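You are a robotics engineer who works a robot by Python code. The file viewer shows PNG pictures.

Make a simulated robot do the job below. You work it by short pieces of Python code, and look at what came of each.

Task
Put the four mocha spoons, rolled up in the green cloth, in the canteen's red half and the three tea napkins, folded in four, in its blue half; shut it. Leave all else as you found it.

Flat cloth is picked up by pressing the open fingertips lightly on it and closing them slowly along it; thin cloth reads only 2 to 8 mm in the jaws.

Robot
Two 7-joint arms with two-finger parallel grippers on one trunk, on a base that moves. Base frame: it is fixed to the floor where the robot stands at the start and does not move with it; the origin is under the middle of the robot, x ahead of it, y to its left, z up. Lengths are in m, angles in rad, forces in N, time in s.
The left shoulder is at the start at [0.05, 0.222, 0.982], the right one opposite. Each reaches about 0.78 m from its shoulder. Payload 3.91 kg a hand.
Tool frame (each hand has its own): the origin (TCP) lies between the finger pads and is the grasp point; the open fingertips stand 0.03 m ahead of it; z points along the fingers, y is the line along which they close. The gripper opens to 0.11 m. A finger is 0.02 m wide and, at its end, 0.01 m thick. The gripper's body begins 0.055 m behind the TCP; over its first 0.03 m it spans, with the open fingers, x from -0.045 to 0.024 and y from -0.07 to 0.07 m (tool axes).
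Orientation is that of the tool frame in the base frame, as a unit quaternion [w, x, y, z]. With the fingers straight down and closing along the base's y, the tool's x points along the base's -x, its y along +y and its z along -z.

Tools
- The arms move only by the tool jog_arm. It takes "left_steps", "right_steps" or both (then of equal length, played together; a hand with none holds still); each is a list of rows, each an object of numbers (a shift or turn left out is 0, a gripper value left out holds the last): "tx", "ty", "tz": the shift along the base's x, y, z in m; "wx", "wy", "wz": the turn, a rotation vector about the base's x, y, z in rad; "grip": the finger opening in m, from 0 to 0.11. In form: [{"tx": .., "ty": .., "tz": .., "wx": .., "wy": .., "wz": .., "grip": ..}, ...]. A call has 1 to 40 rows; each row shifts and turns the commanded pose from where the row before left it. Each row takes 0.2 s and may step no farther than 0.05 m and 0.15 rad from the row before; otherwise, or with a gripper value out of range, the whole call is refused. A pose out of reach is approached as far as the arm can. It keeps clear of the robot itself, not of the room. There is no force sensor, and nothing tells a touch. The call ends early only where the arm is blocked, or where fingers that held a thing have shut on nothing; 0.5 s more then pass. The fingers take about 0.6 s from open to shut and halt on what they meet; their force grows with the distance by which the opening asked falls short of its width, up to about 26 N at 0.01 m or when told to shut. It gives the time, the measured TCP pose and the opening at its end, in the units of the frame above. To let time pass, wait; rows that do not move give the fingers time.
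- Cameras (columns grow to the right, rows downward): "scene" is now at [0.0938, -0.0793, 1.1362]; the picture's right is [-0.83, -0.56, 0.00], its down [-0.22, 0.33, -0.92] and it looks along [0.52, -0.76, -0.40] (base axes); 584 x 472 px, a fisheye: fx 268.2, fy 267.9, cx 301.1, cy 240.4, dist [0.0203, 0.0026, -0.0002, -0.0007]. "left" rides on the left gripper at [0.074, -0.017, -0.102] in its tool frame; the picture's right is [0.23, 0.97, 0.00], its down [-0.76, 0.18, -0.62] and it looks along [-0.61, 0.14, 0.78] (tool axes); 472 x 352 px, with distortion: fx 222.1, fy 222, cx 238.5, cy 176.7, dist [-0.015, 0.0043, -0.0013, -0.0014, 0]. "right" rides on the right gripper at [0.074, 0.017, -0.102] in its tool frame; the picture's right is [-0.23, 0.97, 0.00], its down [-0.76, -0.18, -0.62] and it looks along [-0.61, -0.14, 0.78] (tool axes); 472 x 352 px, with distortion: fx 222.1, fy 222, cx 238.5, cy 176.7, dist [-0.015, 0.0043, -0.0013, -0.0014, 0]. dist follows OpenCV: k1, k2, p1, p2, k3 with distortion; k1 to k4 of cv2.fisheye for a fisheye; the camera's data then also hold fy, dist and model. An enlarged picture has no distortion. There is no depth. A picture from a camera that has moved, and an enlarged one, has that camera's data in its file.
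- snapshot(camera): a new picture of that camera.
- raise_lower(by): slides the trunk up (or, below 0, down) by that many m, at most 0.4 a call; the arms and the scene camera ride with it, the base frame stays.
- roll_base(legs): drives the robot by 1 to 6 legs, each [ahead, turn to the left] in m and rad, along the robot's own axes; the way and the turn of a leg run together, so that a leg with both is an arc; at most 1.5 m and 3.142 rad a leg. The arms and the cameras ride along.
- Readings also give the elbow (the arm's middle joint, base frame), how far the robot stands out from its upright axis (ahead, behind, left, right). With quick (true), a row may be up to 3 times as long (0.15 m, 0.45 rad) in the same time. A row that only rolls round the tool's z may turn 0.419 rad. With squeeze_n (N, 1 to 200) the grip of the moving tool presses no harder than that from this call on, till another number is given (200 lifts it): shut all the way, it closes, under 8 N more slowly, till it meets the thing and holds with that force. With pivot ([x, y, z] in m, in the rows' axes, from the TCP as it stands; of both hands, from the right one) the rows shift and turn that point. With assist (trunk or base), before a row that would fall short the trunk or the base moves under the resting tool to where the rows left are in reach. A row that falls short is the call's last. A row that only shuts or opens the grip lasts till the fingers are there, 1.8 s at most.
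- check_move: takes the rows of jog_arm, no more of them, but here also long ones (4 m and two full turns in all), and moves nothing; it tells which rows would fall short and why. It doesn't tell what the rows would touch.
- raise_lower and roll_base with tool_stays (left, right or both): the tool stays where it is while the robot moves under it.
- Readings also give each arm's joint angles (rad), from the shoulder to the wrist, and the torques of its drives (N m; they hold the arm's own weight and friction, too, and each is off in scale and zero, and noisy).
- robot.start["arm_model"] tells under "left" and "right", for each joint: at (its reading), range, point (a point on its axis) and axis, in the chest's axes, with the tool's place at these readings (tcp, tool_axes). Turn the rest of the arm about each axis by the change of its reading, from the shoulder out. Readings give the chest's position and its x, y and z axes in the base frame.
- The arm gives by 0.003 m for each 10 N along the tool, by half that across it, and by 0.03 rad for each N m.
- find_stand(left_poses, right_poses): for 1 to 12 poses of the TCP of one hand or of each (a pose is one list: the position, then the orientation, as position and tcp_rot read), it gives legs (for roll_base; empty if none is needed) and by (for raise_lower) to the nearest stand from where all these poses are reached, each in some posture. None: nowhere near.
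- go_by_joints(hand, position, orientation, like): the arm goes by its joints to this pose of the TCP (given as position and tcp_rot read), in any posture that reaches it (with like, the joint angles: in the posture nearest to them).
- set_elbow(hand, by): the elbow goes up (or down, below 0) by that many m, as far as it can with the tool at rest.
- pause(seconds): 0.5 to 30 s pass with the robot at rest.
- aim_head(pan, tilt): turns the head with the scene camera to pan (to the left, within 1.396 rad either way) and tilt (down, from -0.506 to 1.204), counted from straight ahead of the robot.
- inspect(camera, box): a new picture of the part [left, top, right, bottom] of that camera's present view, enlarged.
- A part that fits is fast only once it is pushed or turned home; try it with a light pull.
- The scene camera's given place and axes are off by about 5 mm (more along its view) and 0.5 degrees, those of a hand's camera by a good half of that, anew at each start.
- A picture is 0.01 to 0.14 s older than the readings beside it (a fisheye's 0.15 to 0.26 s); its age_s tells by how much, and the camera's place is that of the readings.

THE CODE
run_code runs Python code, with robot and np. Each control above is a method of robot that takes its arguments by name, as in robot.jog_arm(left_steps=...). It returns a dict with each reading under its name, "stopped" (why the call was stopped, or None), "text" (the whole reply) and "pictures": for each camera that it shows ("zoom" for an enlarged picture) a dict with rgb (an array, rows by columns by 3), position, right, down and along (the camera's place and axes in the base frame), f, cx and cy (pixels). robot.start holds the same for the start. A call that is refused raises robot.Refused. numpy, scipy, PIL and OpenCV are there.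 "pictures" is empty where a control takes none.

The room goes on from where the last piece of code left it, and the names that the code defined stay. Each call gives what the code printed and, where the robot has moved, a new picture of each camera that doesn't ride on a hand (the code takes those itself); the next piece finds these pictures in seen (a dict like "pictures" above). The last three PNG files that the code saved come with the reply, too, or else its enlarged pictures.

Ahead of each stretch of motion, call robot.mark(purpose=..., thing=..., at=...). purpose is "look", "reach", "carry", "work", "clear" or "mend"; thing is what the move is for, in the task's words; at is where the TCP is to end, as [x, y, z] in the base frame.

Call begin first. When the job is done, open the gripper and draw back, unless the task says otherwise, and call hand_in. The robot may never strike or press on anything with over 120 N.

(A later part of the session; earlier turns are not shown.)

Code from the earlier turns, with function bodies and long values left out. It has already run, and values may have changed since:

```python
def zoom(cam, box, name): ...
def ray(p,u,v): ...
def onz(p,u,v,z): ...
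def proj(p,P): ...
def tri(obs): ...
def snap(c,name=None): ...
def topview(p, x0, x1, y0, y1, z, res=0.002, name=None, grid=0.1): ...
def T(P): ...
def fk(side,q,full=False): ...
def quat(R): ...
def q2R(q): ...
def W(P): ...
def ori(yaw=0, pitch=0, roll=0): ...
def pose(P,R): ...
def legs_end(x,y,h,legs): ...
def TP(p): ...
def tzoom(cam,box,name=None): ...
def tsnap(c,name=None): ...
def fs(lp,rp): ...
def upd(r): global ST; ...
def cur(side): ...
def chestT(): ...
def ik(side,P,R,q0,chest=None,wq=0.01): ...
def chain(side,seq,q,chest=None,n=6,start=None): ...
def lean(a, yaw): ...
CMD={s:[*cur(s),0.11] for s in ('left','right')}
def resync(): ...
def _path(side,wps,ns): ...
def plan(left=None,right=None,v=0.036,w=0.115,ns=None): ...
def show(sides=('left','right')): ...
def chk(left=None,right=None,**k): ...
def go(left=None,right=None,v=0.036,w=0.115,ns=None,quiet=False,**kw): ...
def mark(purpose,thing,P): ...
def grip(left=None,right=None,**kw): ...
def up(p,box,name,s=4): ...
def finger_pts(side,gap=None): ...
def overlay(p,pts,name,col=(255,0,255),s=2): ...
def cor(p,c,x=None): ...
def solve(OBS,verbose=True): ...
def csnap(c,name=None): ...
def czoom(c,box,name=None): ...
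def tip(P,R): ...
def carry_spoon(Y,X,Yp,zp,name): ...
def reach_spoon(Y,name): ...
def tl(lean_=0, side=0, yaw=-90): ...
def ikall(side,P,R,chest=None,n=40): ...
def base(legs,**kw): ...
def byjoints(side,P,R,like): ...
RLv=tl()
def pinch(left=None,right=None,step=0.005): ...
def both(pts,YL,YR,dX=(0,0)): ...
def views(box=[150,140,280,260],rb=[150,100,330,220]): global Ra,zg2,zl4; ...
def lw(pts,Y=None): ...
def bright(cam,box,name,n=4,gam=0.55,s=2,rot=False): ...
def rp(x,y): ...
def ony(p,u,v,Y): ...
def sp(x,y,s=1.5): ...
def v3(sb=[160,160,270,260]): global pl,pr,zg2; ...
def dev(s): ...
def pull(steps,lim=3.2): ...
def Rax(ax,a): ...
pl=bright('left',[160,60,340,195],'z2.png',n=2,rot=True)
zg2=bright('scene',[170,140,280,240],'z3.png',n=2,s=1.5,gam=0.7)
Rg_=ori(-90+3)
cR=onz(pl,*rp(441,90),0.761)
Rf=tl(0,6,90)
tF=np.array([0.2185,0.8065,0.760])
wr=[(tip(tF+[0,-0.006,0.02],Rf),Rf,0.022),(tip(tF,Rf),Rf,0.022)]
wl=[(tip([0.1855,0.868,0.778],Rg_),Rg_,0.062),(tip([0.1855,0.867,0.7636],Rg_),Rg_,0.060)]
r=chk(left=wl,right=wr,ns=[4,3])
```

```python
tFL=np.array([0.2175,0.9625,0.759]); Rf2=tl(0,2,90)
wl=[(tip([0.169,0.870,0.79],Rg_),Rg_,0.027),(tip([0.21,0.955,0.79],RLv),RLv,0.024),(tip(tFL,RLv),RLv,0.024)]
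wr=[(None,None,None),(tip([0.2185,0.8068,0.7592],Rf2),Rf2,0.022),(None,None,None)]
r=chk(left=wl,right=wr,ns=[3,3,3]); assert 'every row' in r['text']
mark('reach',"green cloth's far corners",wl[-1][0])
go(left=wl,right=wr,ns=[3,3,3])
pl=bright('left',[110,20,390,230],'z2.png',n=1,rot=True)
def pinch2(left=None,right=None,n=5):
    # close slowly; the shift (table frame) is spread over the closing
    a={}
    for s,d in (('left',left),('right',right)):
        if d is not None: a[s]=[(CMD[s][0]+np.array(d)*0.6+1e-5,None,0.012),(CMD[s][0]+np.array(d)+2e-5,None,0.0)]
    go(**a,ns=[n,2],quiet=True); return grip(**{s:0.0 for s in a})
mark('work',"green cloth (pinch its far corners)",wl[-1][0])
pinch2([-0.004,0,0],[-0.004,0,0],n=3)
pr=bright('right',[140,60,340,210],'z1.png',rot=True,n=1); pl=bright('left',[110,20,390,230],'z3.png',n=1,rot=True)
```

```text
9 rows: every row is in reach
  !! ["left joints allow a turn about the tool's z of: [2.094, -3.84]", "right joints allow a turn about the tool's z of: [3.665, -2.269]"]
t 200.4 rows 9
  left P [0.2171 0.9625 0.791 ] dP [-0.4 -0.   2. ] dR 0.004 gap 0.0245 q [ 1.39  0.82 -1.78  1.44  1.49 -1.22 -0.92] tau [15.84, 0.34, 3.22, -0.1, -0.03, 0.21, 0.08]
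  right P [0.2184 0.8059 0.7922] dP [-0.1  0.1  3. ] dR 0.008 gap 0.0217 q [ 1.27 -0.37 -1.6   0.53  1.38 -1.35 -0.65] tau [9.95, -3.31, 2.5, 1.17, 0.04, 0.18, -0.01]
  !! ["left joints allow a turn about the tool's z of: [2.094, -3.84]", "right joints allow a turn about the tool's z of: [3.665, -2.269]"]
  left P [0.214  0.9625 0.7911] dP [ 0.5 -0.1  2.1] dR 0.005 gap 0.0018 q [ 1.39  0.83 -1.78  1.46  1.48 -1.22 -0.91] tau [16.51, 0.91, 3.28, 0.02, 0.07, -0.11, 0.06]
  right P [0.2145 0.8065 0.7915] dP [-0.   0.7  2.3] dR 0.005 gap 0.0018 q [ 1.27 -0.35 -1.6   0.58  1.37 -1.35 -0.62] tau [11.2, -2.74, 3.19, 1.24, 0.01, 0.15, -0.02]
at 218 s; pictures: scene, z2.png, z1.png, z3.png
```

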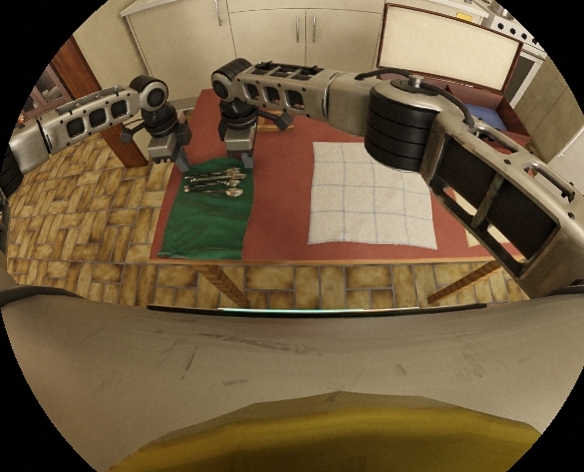

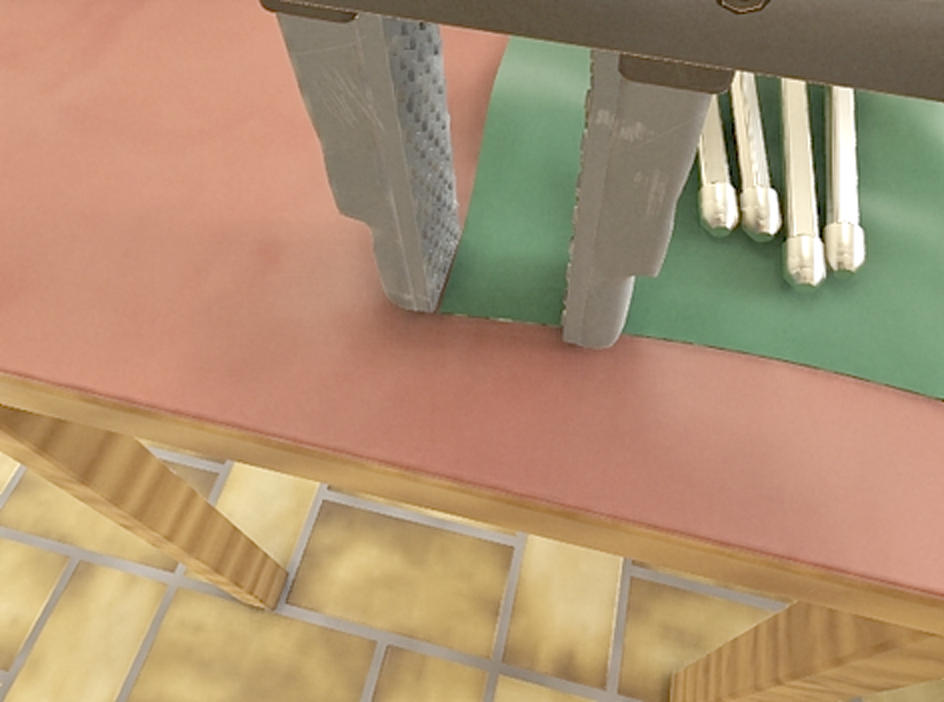

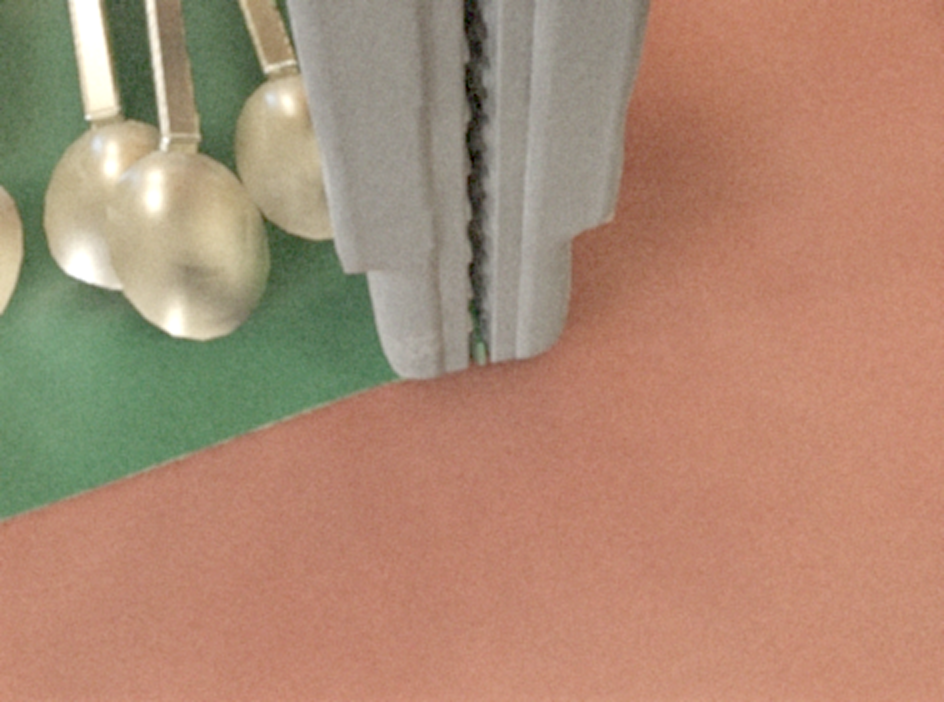

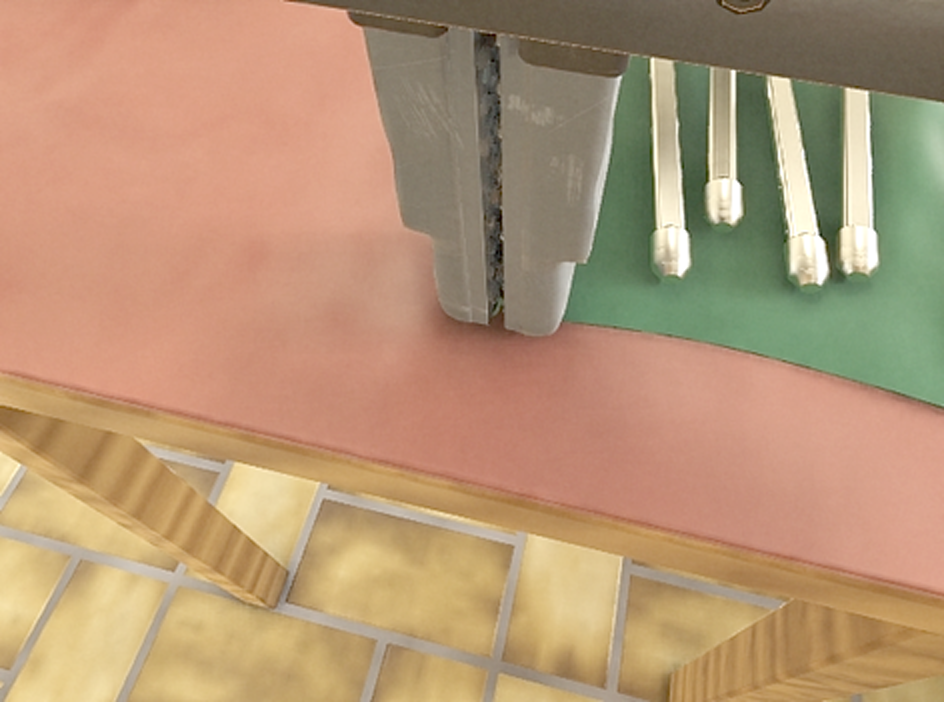

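```python
a=both([(0.209,0.776,6,4),(0.192,0.797,16,8),(0.162,0.798,28,12),(0.138,0.784,36,14)],0.9625,0.8068,(0,0))
r=chk(**a,ns=[4,4,4,4]); assert 'every row' in r['text']
mark('work',"green cloth (fold its edge over the spoons)",a['left'][-1][0])
go(**a,ns=[4,4,4,4])
def v1(sb=[150,140,280,280],rb=[140,60,340,210],lb=[110,20,390,230]):
    global pr,pl,zg2
    pr=bright('right',rb,'z1.png',rot=True,n=1)
    pl=bright('left',lb,'z2.png',n=1,rot=True)
    zg2=bright('scene',sb,'z3.png',n=1,s=1.5,gam=0.7)
v1()
```

```text
16 rows: every row is in reach
  !! ["left joints allow a turn about the tool's z of: [2.793, -3.491]", "right joints allow a turn about the tool's z of: [3.316, -4.014]"]
t 224.9 rows 16
  left P [0.1205 0.97   0.8082] dP [-0.4  0.2  0.7] dR 0.006 gap 0.0018 q [ 1.15  1.42 -1.77  2.17  0.6  -0.56 -0.41] tau [9.42, 2.87, 3.49, 1.22, -0.17, 0.56, 0.05]
  right P [0.1212 0.8001 0.8076] dP [0.3 0.6 0.1] dR 0.006 gap 0.0018 q [ 1.32 -0.01 -1.9   1.72  0.57 -1.26  0.38] tau [10.24, -2.19, 6.27, 1.31, -0.59, 0.02, -0.05]
at 226 s; pictures: scene, z1.png, z2.png, z3.png
```

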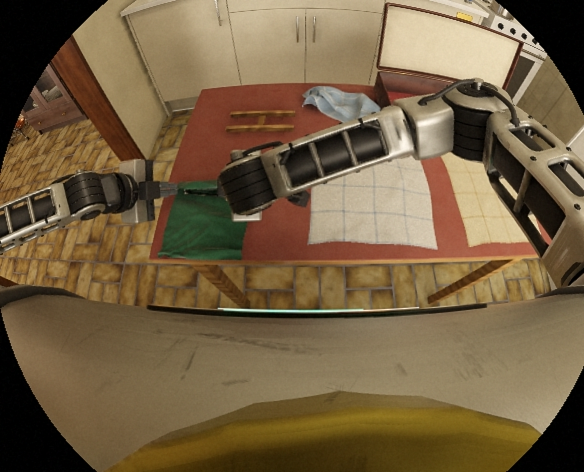

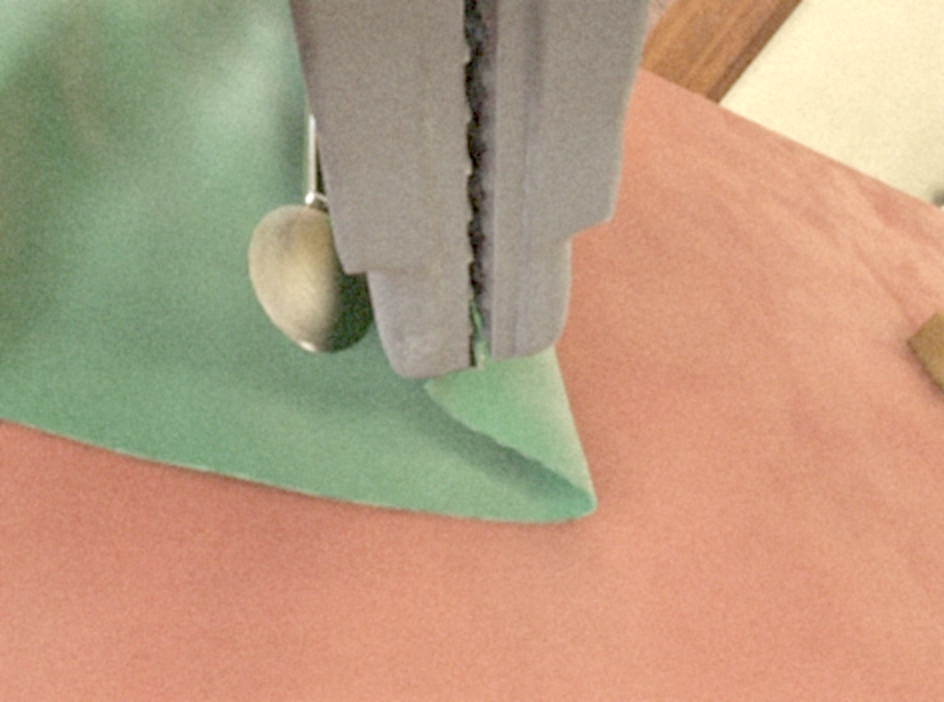

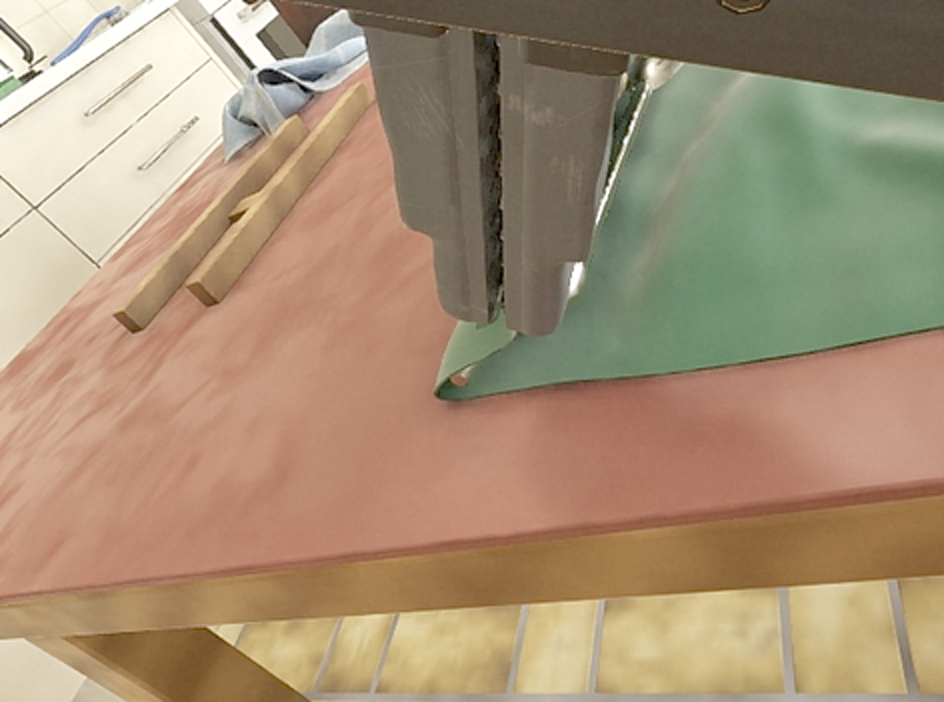

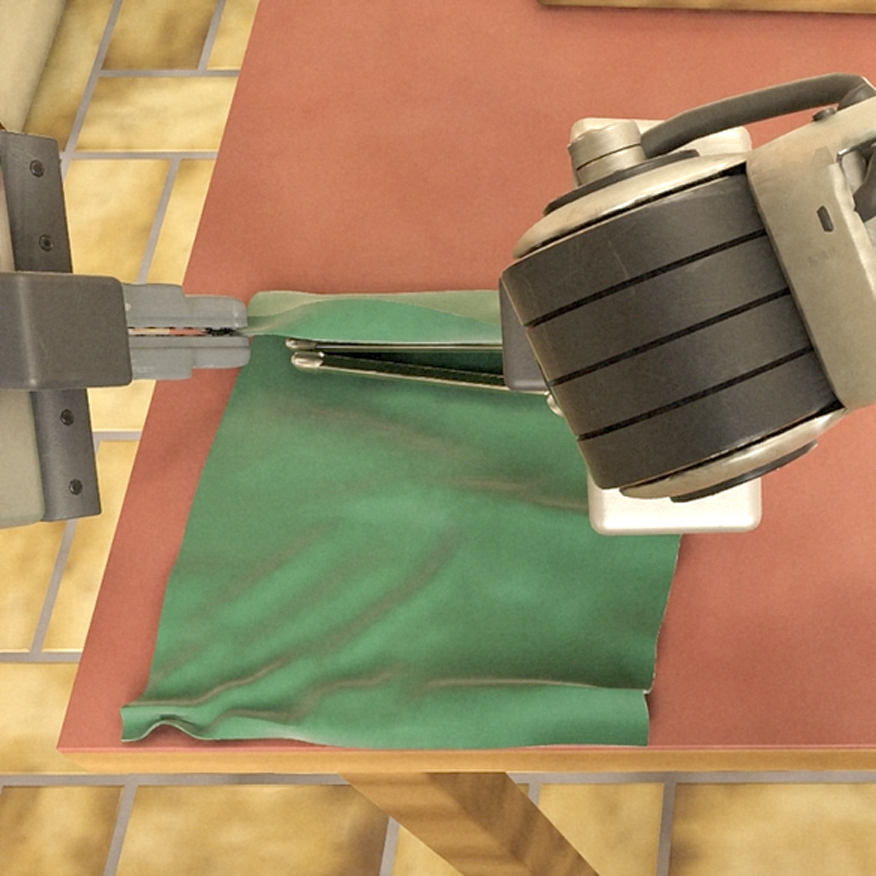

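```python
a=both([(0.120,0.772,28,12,0.0),(0.112,0.768,10,8,0.016),(0.078,0.7665,2,6,0.022),(0.06,0.80,2,12,0.025)],0.9635,0.8058,(0,0))
r=chk(**a,ns=[3,4,5,3]); assert 'every row' in r['text']
mark('work',"green cloth (lay its edge flat over the spoons)",a['left'][-2][0])
go(**a,ns=[3,4,5,3]); v1(rb=[60,40,340,250])
```

```text
15 rows: every row is in reach
  !! ["left joints allow a turn about the tool's z of: [2.094, -3.665]", "right joints allow a turn about the tool's z of: [3.491, -3.142]"]
t 229.3 rows 15
  left P [0.0587 0.9695 0.8299] dP [-0.3 -0.2  0.6] dR 0.002 gap 0.0234 q [ 1.37  1.38 -1.75  2.15  1.45 -1.1  -0.8 ] tau [10.15, 0.44, 3.54, 0.59, 0.15, 0.03, 0.06]
  right P [0.0584 0.8    0.8292] dP [-0.6  0.4 -0.1] dR 0.005 gap 0.0234 q [ 1.3   0.03 -1.67  1.68  1.24 -1.29  0.1 ] tau [10.83, -1.59, 6.5, 1.53, 0.01, 0.2, -0.06]
at 229 s; pictures: scene, z1.png, z2.png, z3.png
```

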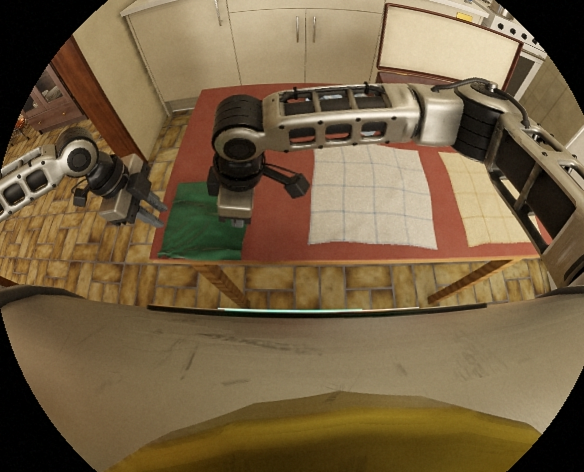

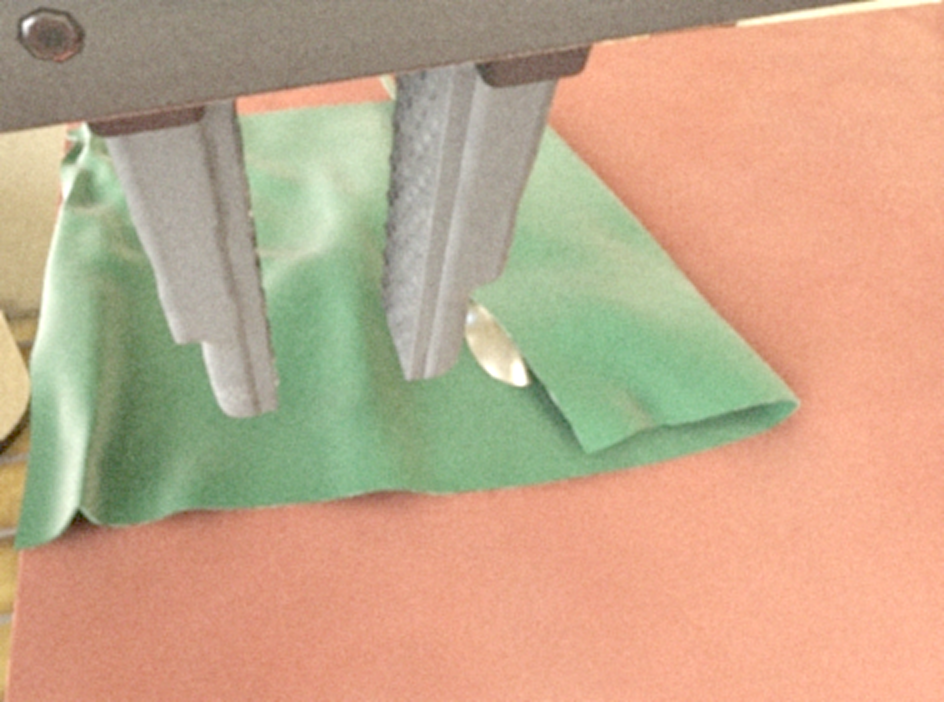

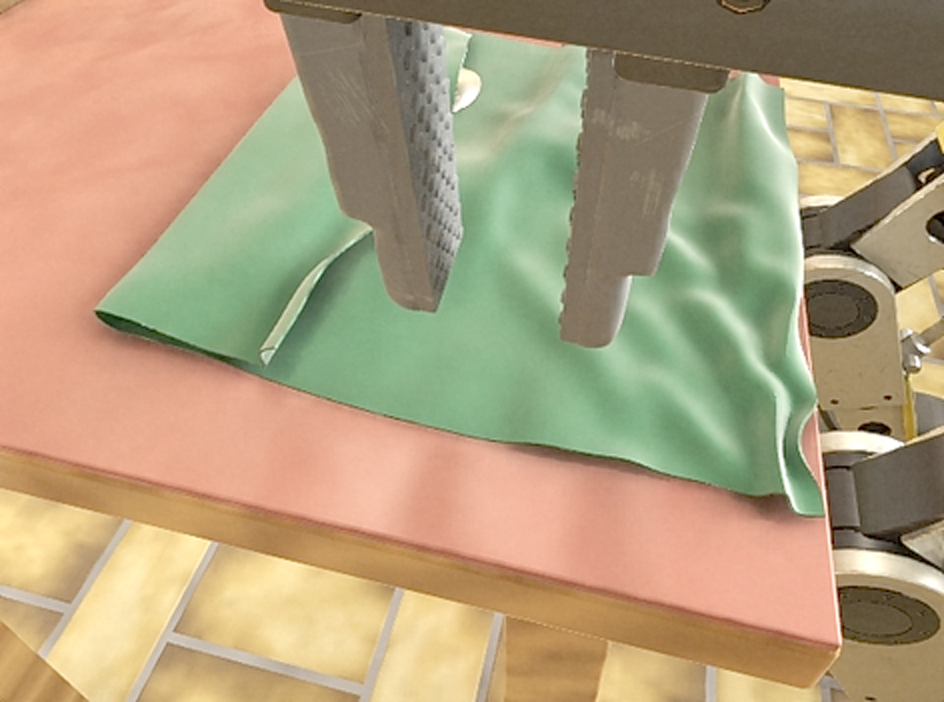

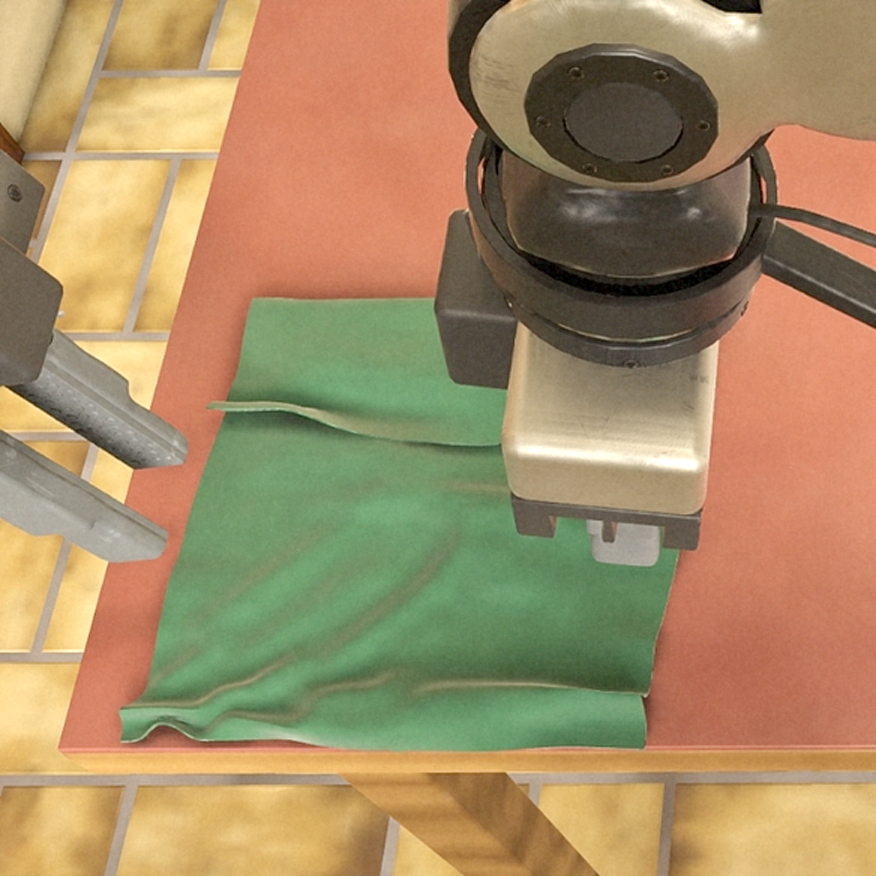

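```python
print('R corner',tri([(pr,*rp(17,547)),(zg2,*sp(644,748))]),'R ridge',tri([(pr,*rp(80,507)),(zg2,*sp(642,697))]))
print('L corner',tri([(pl,*rp(822,516)),(zg2,*sp(122,742))]),'L ridge',tri([(pl,*rp(795,512)),(zg2,*sp(120,709))]))
print('flap R',onz(pr,*rp(588,451),0.766),'fold R',onz(pr,*rp(798,405),0.766),'bowl rim',onz(pr,*rp(468,320),0.766),'fold L',onz(pl,*rp(96,314),0.765),'flap L',onz(pl,*rp(262,358),0.765))
```

```text
R corner (array([-0.0121,  0.8023,  0.7629]), [0.0003, 0.0003]) R ridge (array([0.0028, 0.8027, 0.7716]), [0.0005, 0.0005])
L corner (array([-0.0098,  0.976 ,  0.7629]), [0.0008, 0.0008]) L ridge (array([-0.0015,  0.9778,  0.7671]), [0.0013, 0.0013])
flap R [0.1148 0.7942 0.766 ] fold R [0.17   0.7942 0.766 ] bowl rim [0.1031 0.8405 0.766 ] fold L [0.1675 0.9649 0.765 ] flap L [0.1201 0.9675 0.765 ]
at 229 s; pictures: none, as the robot has not moved
```

```python
RLs=tl(0,-5); RRs=tl(0,5,90)
tL=np.array([0.0,0.9655,0.7605]); tR=np.array([0.001,0.8135,0.7605])
wl=[(tip(tL+[0.004,0,0.028],RLs),RLs,0.025),(tip(tL,RLs),RLs,0.025)]; wr=[(tip(tR+[0.004,0,0.028],RRs),RRs,0.028),(tip(tR,RRs),RRs,0.028)]
r=chk(left=wl,right=wr,ns=[3,3]); assert 'every row' in r['text']
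mark('reach',"green cloth's near corners",wl[-1][0])
go(left=wl,right=wr,ns=[3,3])
mark('work',"green cloth (pinch its near corners)",wl[-1][0])
pinch2([0.003,0,0],[0.003,0,0],n=3); v1()
```

```text
6 rows: every row is in reach
  !! ["left joints allow a turn about the tool's z of: [2.443, -3.491]", "right joints allow a turn about the tool's z of: [3.142, -3.316]"]
t 230.9 rows 6
  left P [-0.0001  0.968   0.7916] dP [-0.1 -0.2  1.2] dR 0.004 gap 0.0234 q [ 1.24  1.4  -1.82  2.3   1.17 -1.12 -0.6 ] tau [7.41, 2.27, 2.73, 1.81, -0.06, -0.01, 0.13]
  right P [0.0008 0.8109 0.7918] dP [-0.2  0.1  1.4] dR 0.003 gap 0.0262 q [ 1.23 -0.1  -1.76  1.66  1.2  -1.37  0.24] tau [8.41, -2.85, 5.31, 1.56, 0.04, 0.24, -0.07]
  !! ["left joints allow a turn about the tool's z of: [2.443, -3.491]", "right joints allow a turn about the tool's z of: [3.142, -3.316]"]
  left P [0.0028 0.9676 0.7916] dP [-0.2 -0.6  1.2] dR 0.002 gap 0.0021 q [ 1.24  1.39 -1.82  2.29  1.18 -1.12 -0.6 ] tau [8.07, 1.73, 2.37, 0.95, -0.04, 0.04, 0.03]
  right P [0.0037 0.8111 0.7919] dP [-0.4  0.2  1.5] dR 0.004 gap 0.0021 q [ 1.23 -0.1  -1.76  1.65  1.2  -1.36  0.23] tau [8.54, -2.0, 4.59, 1.47, -0.06, 0.02, -0.02]
at 243 s; pictures: scene, z1.png, z2.png, z3.png
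```

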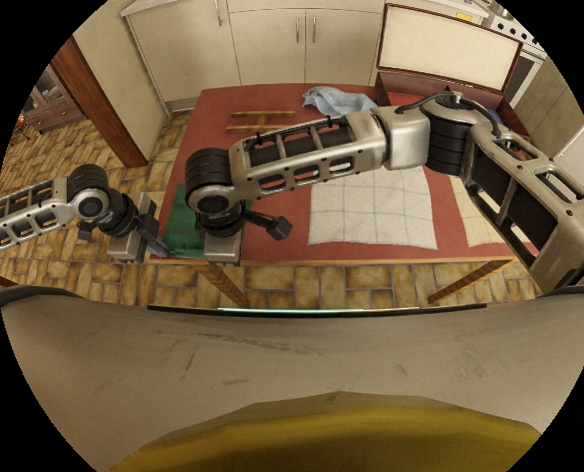

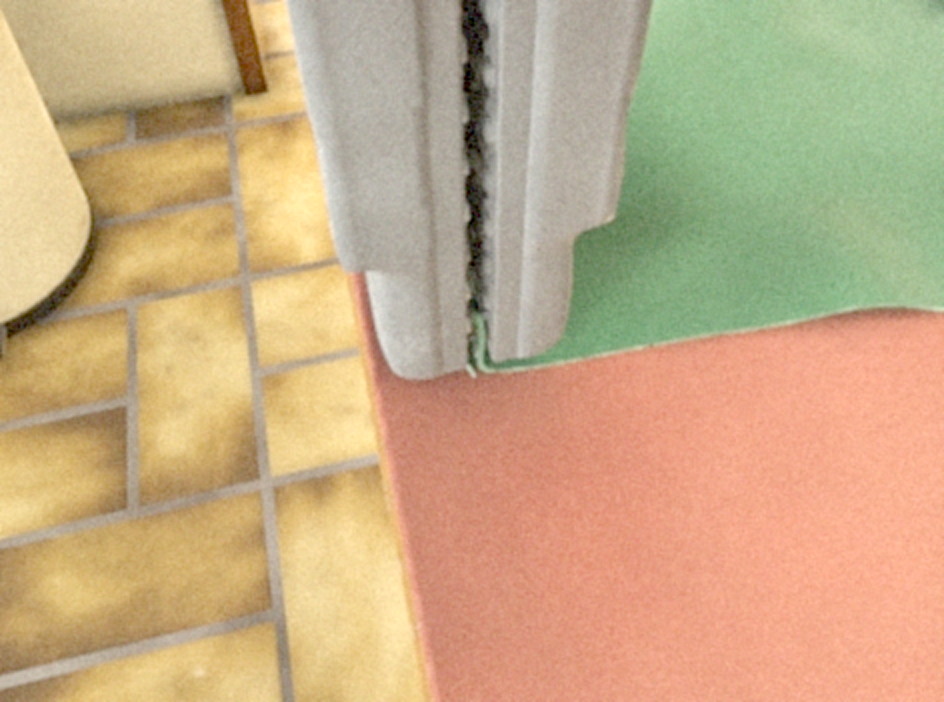

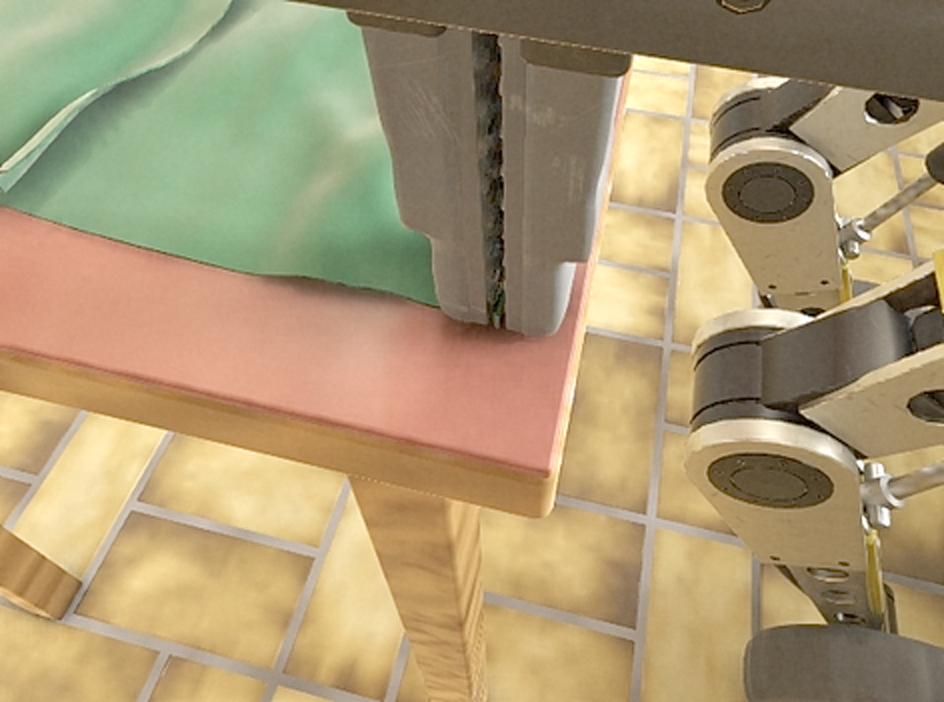

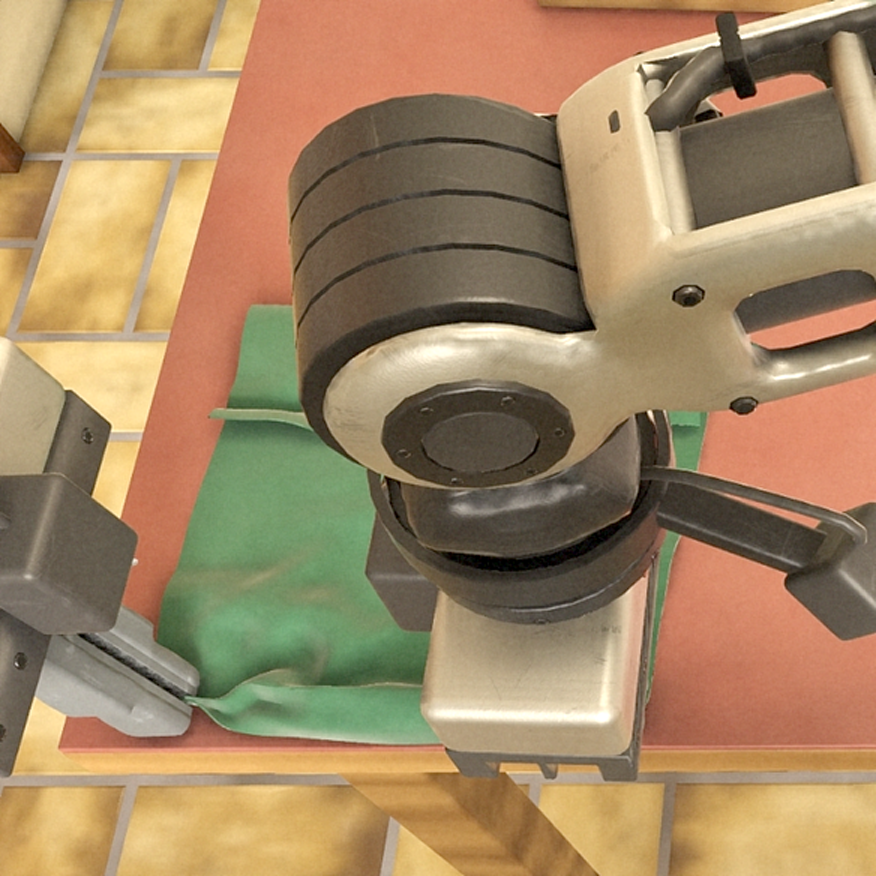

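```python
def both2(pts,Yc,half):
    wl=[];wr=[]
    for i,(X,z,ln,sd,*g) in enumerate(pts):
        g=g[0] if g else None; yc=Yc[i] if hasattr(Yc,'__len__') else Yc
        Rl=tl(ln,-sd,-90); Rr=tl(ln,sd,90)
        wl.append((tip([X,yc+half,z],Rl),Rl,g)); wr.append((tip([X,yc-half,z],Rr),Rr,g))
    return dict(left=wl,right=wr)
a=both2([(-0.024,0.778,3,8),(0.005,0.832,-5,12),(0.075,0.866,-15,16),(0.14,0.838,-22,20),(0.174,0.788,-25,24)],[0.888,0.885,0.883,0.881,0.880],0.076)
r=chk(**a,ns=[3,4,4,4,4]); assert 'every row' in r['text']
mark('work',"green cloth (wind it round the spoons)",a['left'][-1][0])
go(**a,ns=[3,4,4,4,4]); v1(rb=[140,40,420,250],lb=[60,20,340,230])
```

```text
19 rows: every row is in reach
  !! ["left joints allow a turn about the tool's z of: [1.745, -4.538]", "right joints allow a turn about the tool's z of: [3.84, -2.094]"]
t 247.0 rows 19
  left P [0.1853 0.9681 0.8137] dP [-0.3 -0.1  0.9] dR 0.005 gap 0.0021 q [ 1.32  0.8  -1.66  1.07  2.07 -1.54 -1.28] tau [18.73, 1.24, 3.11, -0.67, 0.34, -0.75, 0.07]
  right P [0.1849 0.7917 0.8123] dP [-0.7 -0.1 -0.5] dR 0.002 gap 0.0021 q [ 1.19 -0.14 -1.35  0.67  1.72 -1.44 -0.76] tau [13.92, -1.54, 3.9, 2.76, 0.35, 0.0, 0.06]
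at 247 s; pictures: scene, z1.png, z2.png, z3.png
```

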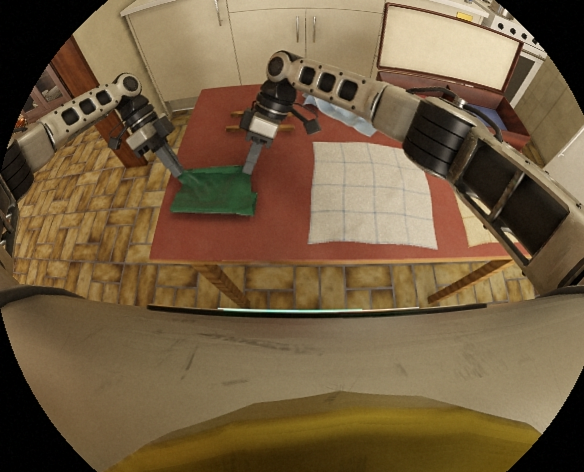

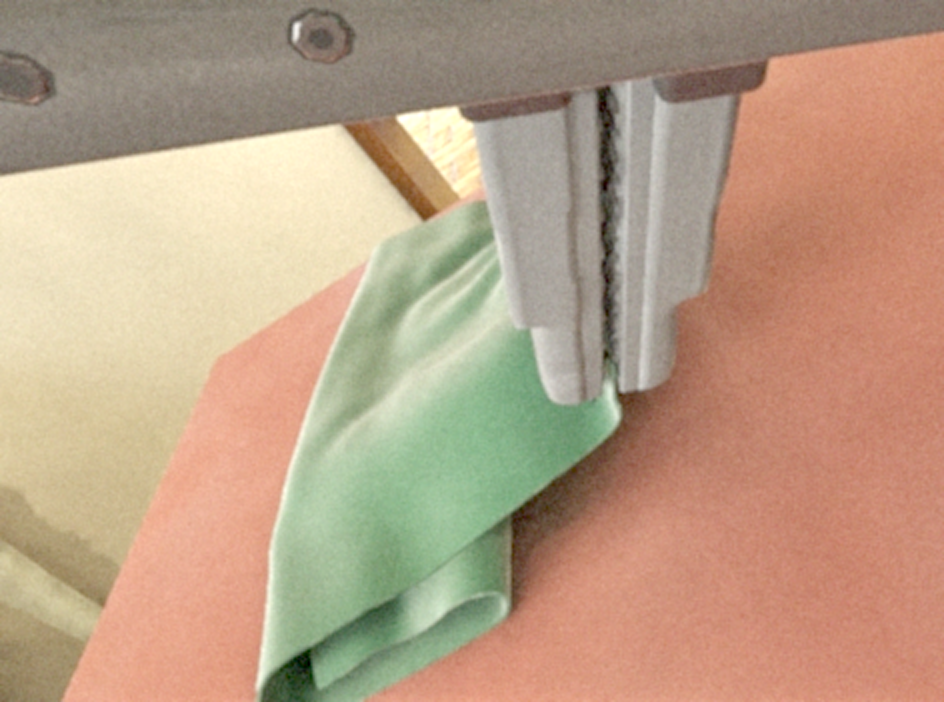

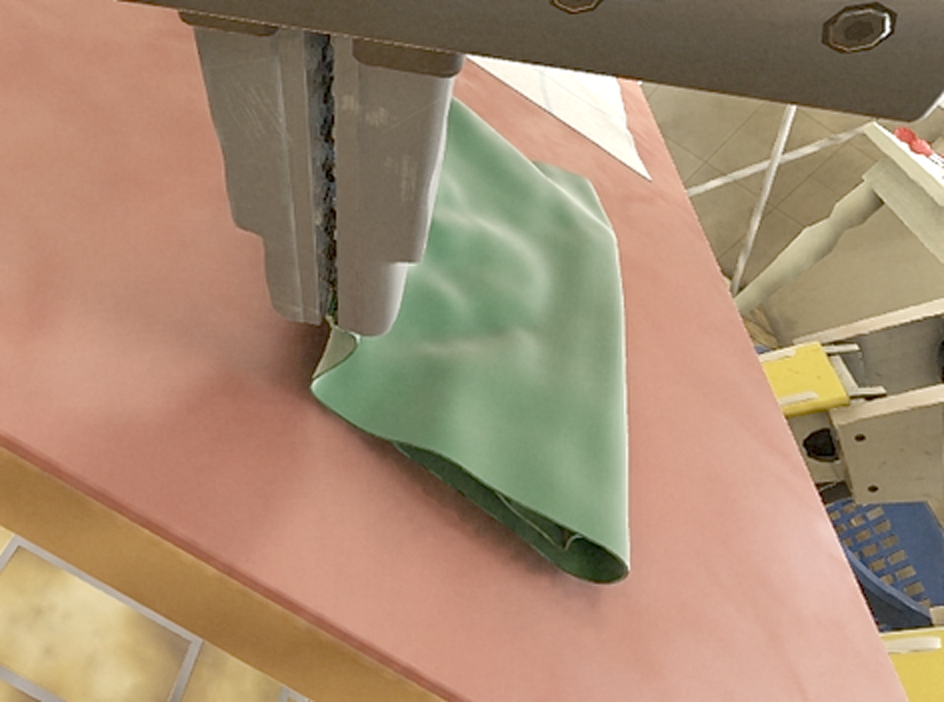

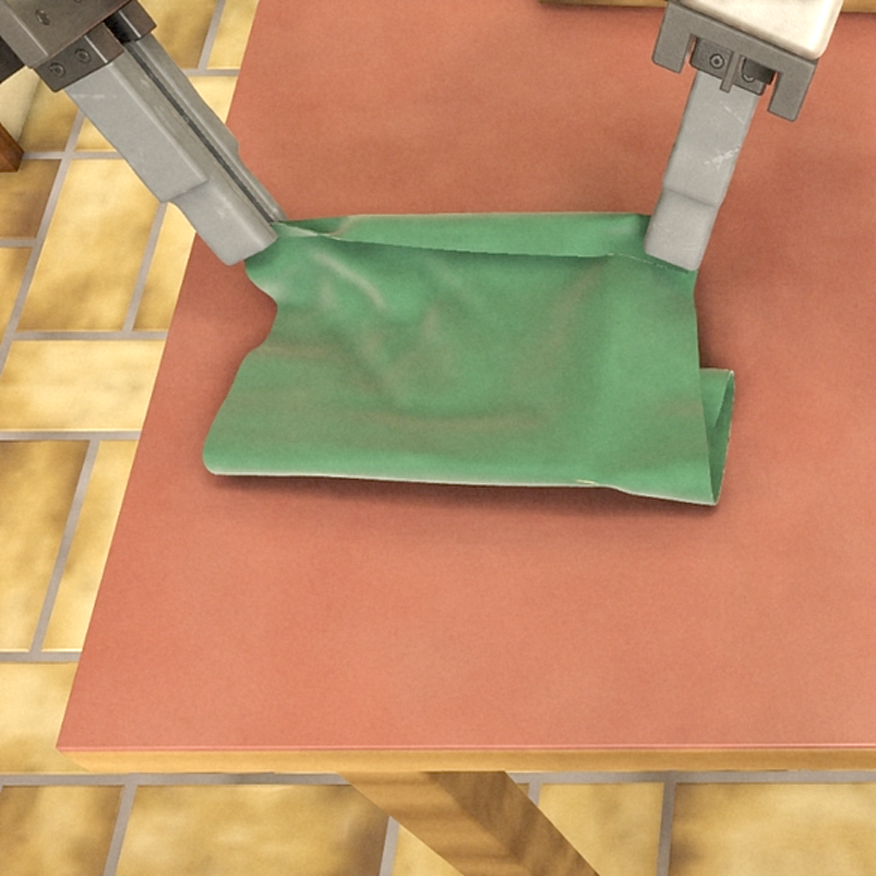

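```python
a=both2([(0.192,0.773,-18,24,0.0),(0.200,0.770,-7,20,0.016),(0.232,0.768,0,18,0.022),(0.222,0.805,0,16,0.04)],[0.876,0.876,0.876,0.876],0.076)
r=chk(**a,ns=[4,4,5,3]); assert 'every row' in r['text']
mark('work',"green cloth (wind it round the spoons)",a['left'][-2][0])
go(**a,ns=[4,4,5,3]); v1(rb=[160,20,460,250],lb=[10,0,330,240])
```

```text
16 rows: every row is in reach
  !! ["left joints allow a turn about the tool's z of: [1.745, -4.189]", "right joints allow a turn about the tool's z of: [3.491, -2.443]"]
t 250.8 rows 16
  left P [0.2213 0.9605 0.8344] dP [-0.7  0.2  0.6] dR 0.005 gap 0.0403 q [ 1.4   0.93 -1.67  1.43  1.76 -1.2  -1.14] tau [17.35, 1.02, 4.19, -0.04, 0.36, 0.0, 0.03]
  right P [0.2213 0.7913 0.8338] dP [-0.7 -0.4 -0. ] dR 0.005 gap 0.0403 q [ 1.3  -0.06 -1.5   0.98  1.44 -1.25 -0.55] tau [13.46, -2.28, 5.61, 1.59, 0.19, 0.24, -0.05]
at 251 s; pictures: scene, z1.png, z2.png, z3.png
```

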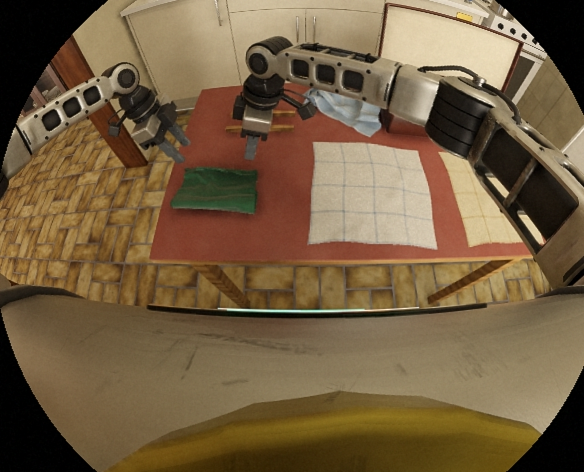

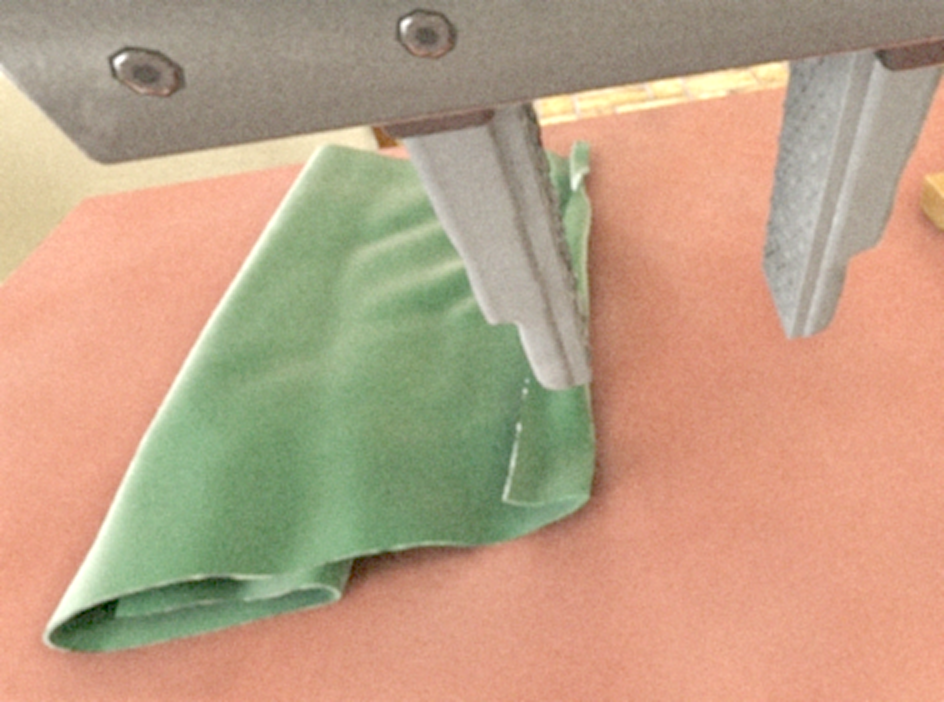

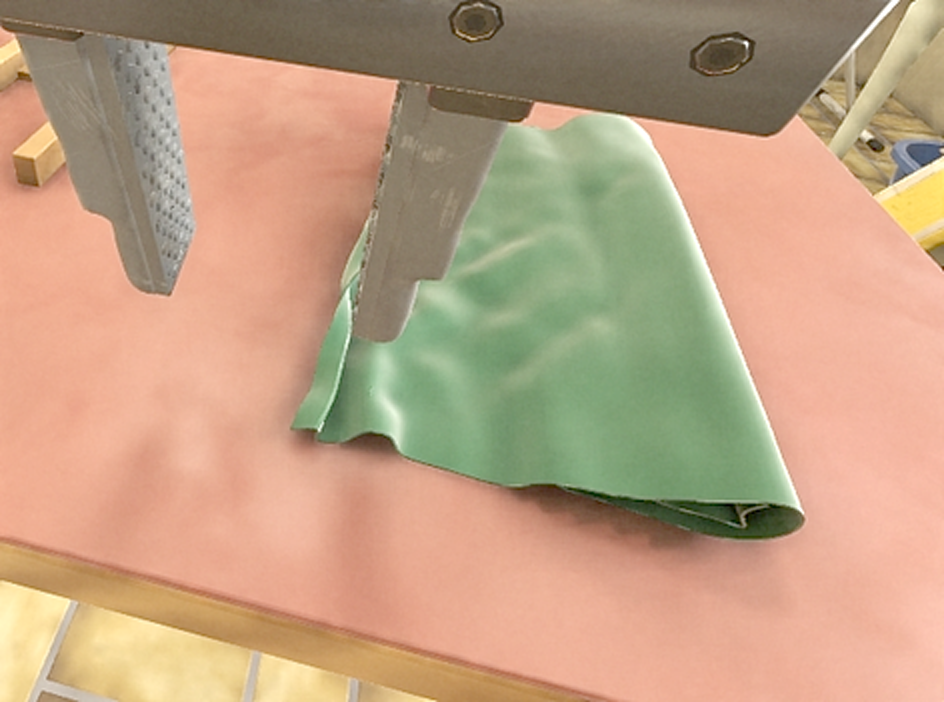

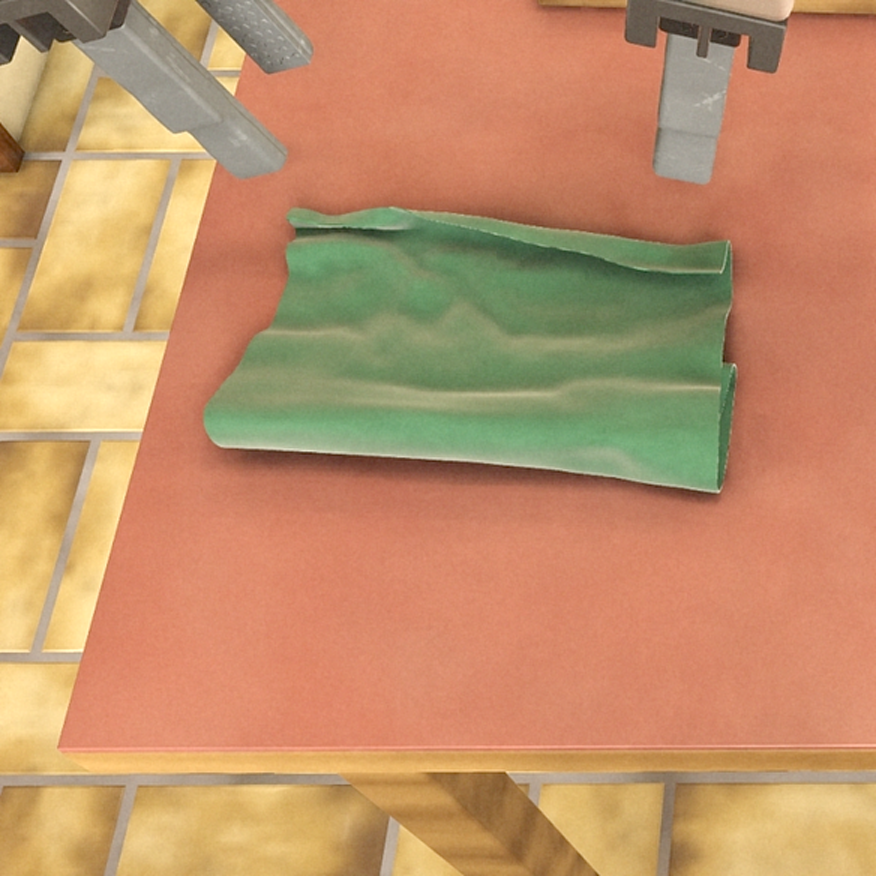

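```python
print('R near',tri([(pr,*rp(47,637)),(zg2,*sp(718,490))]),'R far',tri([(pr,*rp(338,593)),(zg2,*sp(734,365))]),'R top',tri([(pr,*rp(215,575)),(zg2,*sp(720,400))]),'R end',tri([(pr,*rp(588,495)),(zg2,*sp(729,241))]))
print('L near',tri([(pl,*rp(803,517)),(zg2,*sp(208,432))]),'L end',tri([(pl,*rp(293,428)),(zg2,*sp(292,210))]),onz(pl,*rp(560,490),0.763),onz(pl,*rp(680,500),0.775))
p1=bright('right',[330,15,460,100],'z1.png',rot=True,n=2,gam=0.45); p2=bright('left',[40,35,170,110],'z2.png',rot=True,n=2,gam=0.4); p3=bright('scene',[165,160,275,225],'z3.png',n=2,gam=1.0,s=1.5)
```

```text
R near (array([0.0825, 0.7841, 0.7695]), [0.0007, 0.0007]) R far (array([0.1379, 0.782 , 0.7651]), [0.0004, 0.0004]) R top (array([0.1164, 0.785 , 0.7754]), [0.0008, 0.0008]) R end (array([0.193 , 0.7878, 0.7689]), [0.0003, 0.0003])
L near (array([0.1004, 0.9634, 0.779 ]), [0.0006, 0.0006]) L end (array([0.2111, 0.9613, 0.7657]), [0.0005, 0.0005]) [0.1454 0.9592 0.763 ] [0.1239 0.9628 0.775 ]
at 251 s; pictures: z1.png, z2.png, z3.png
```

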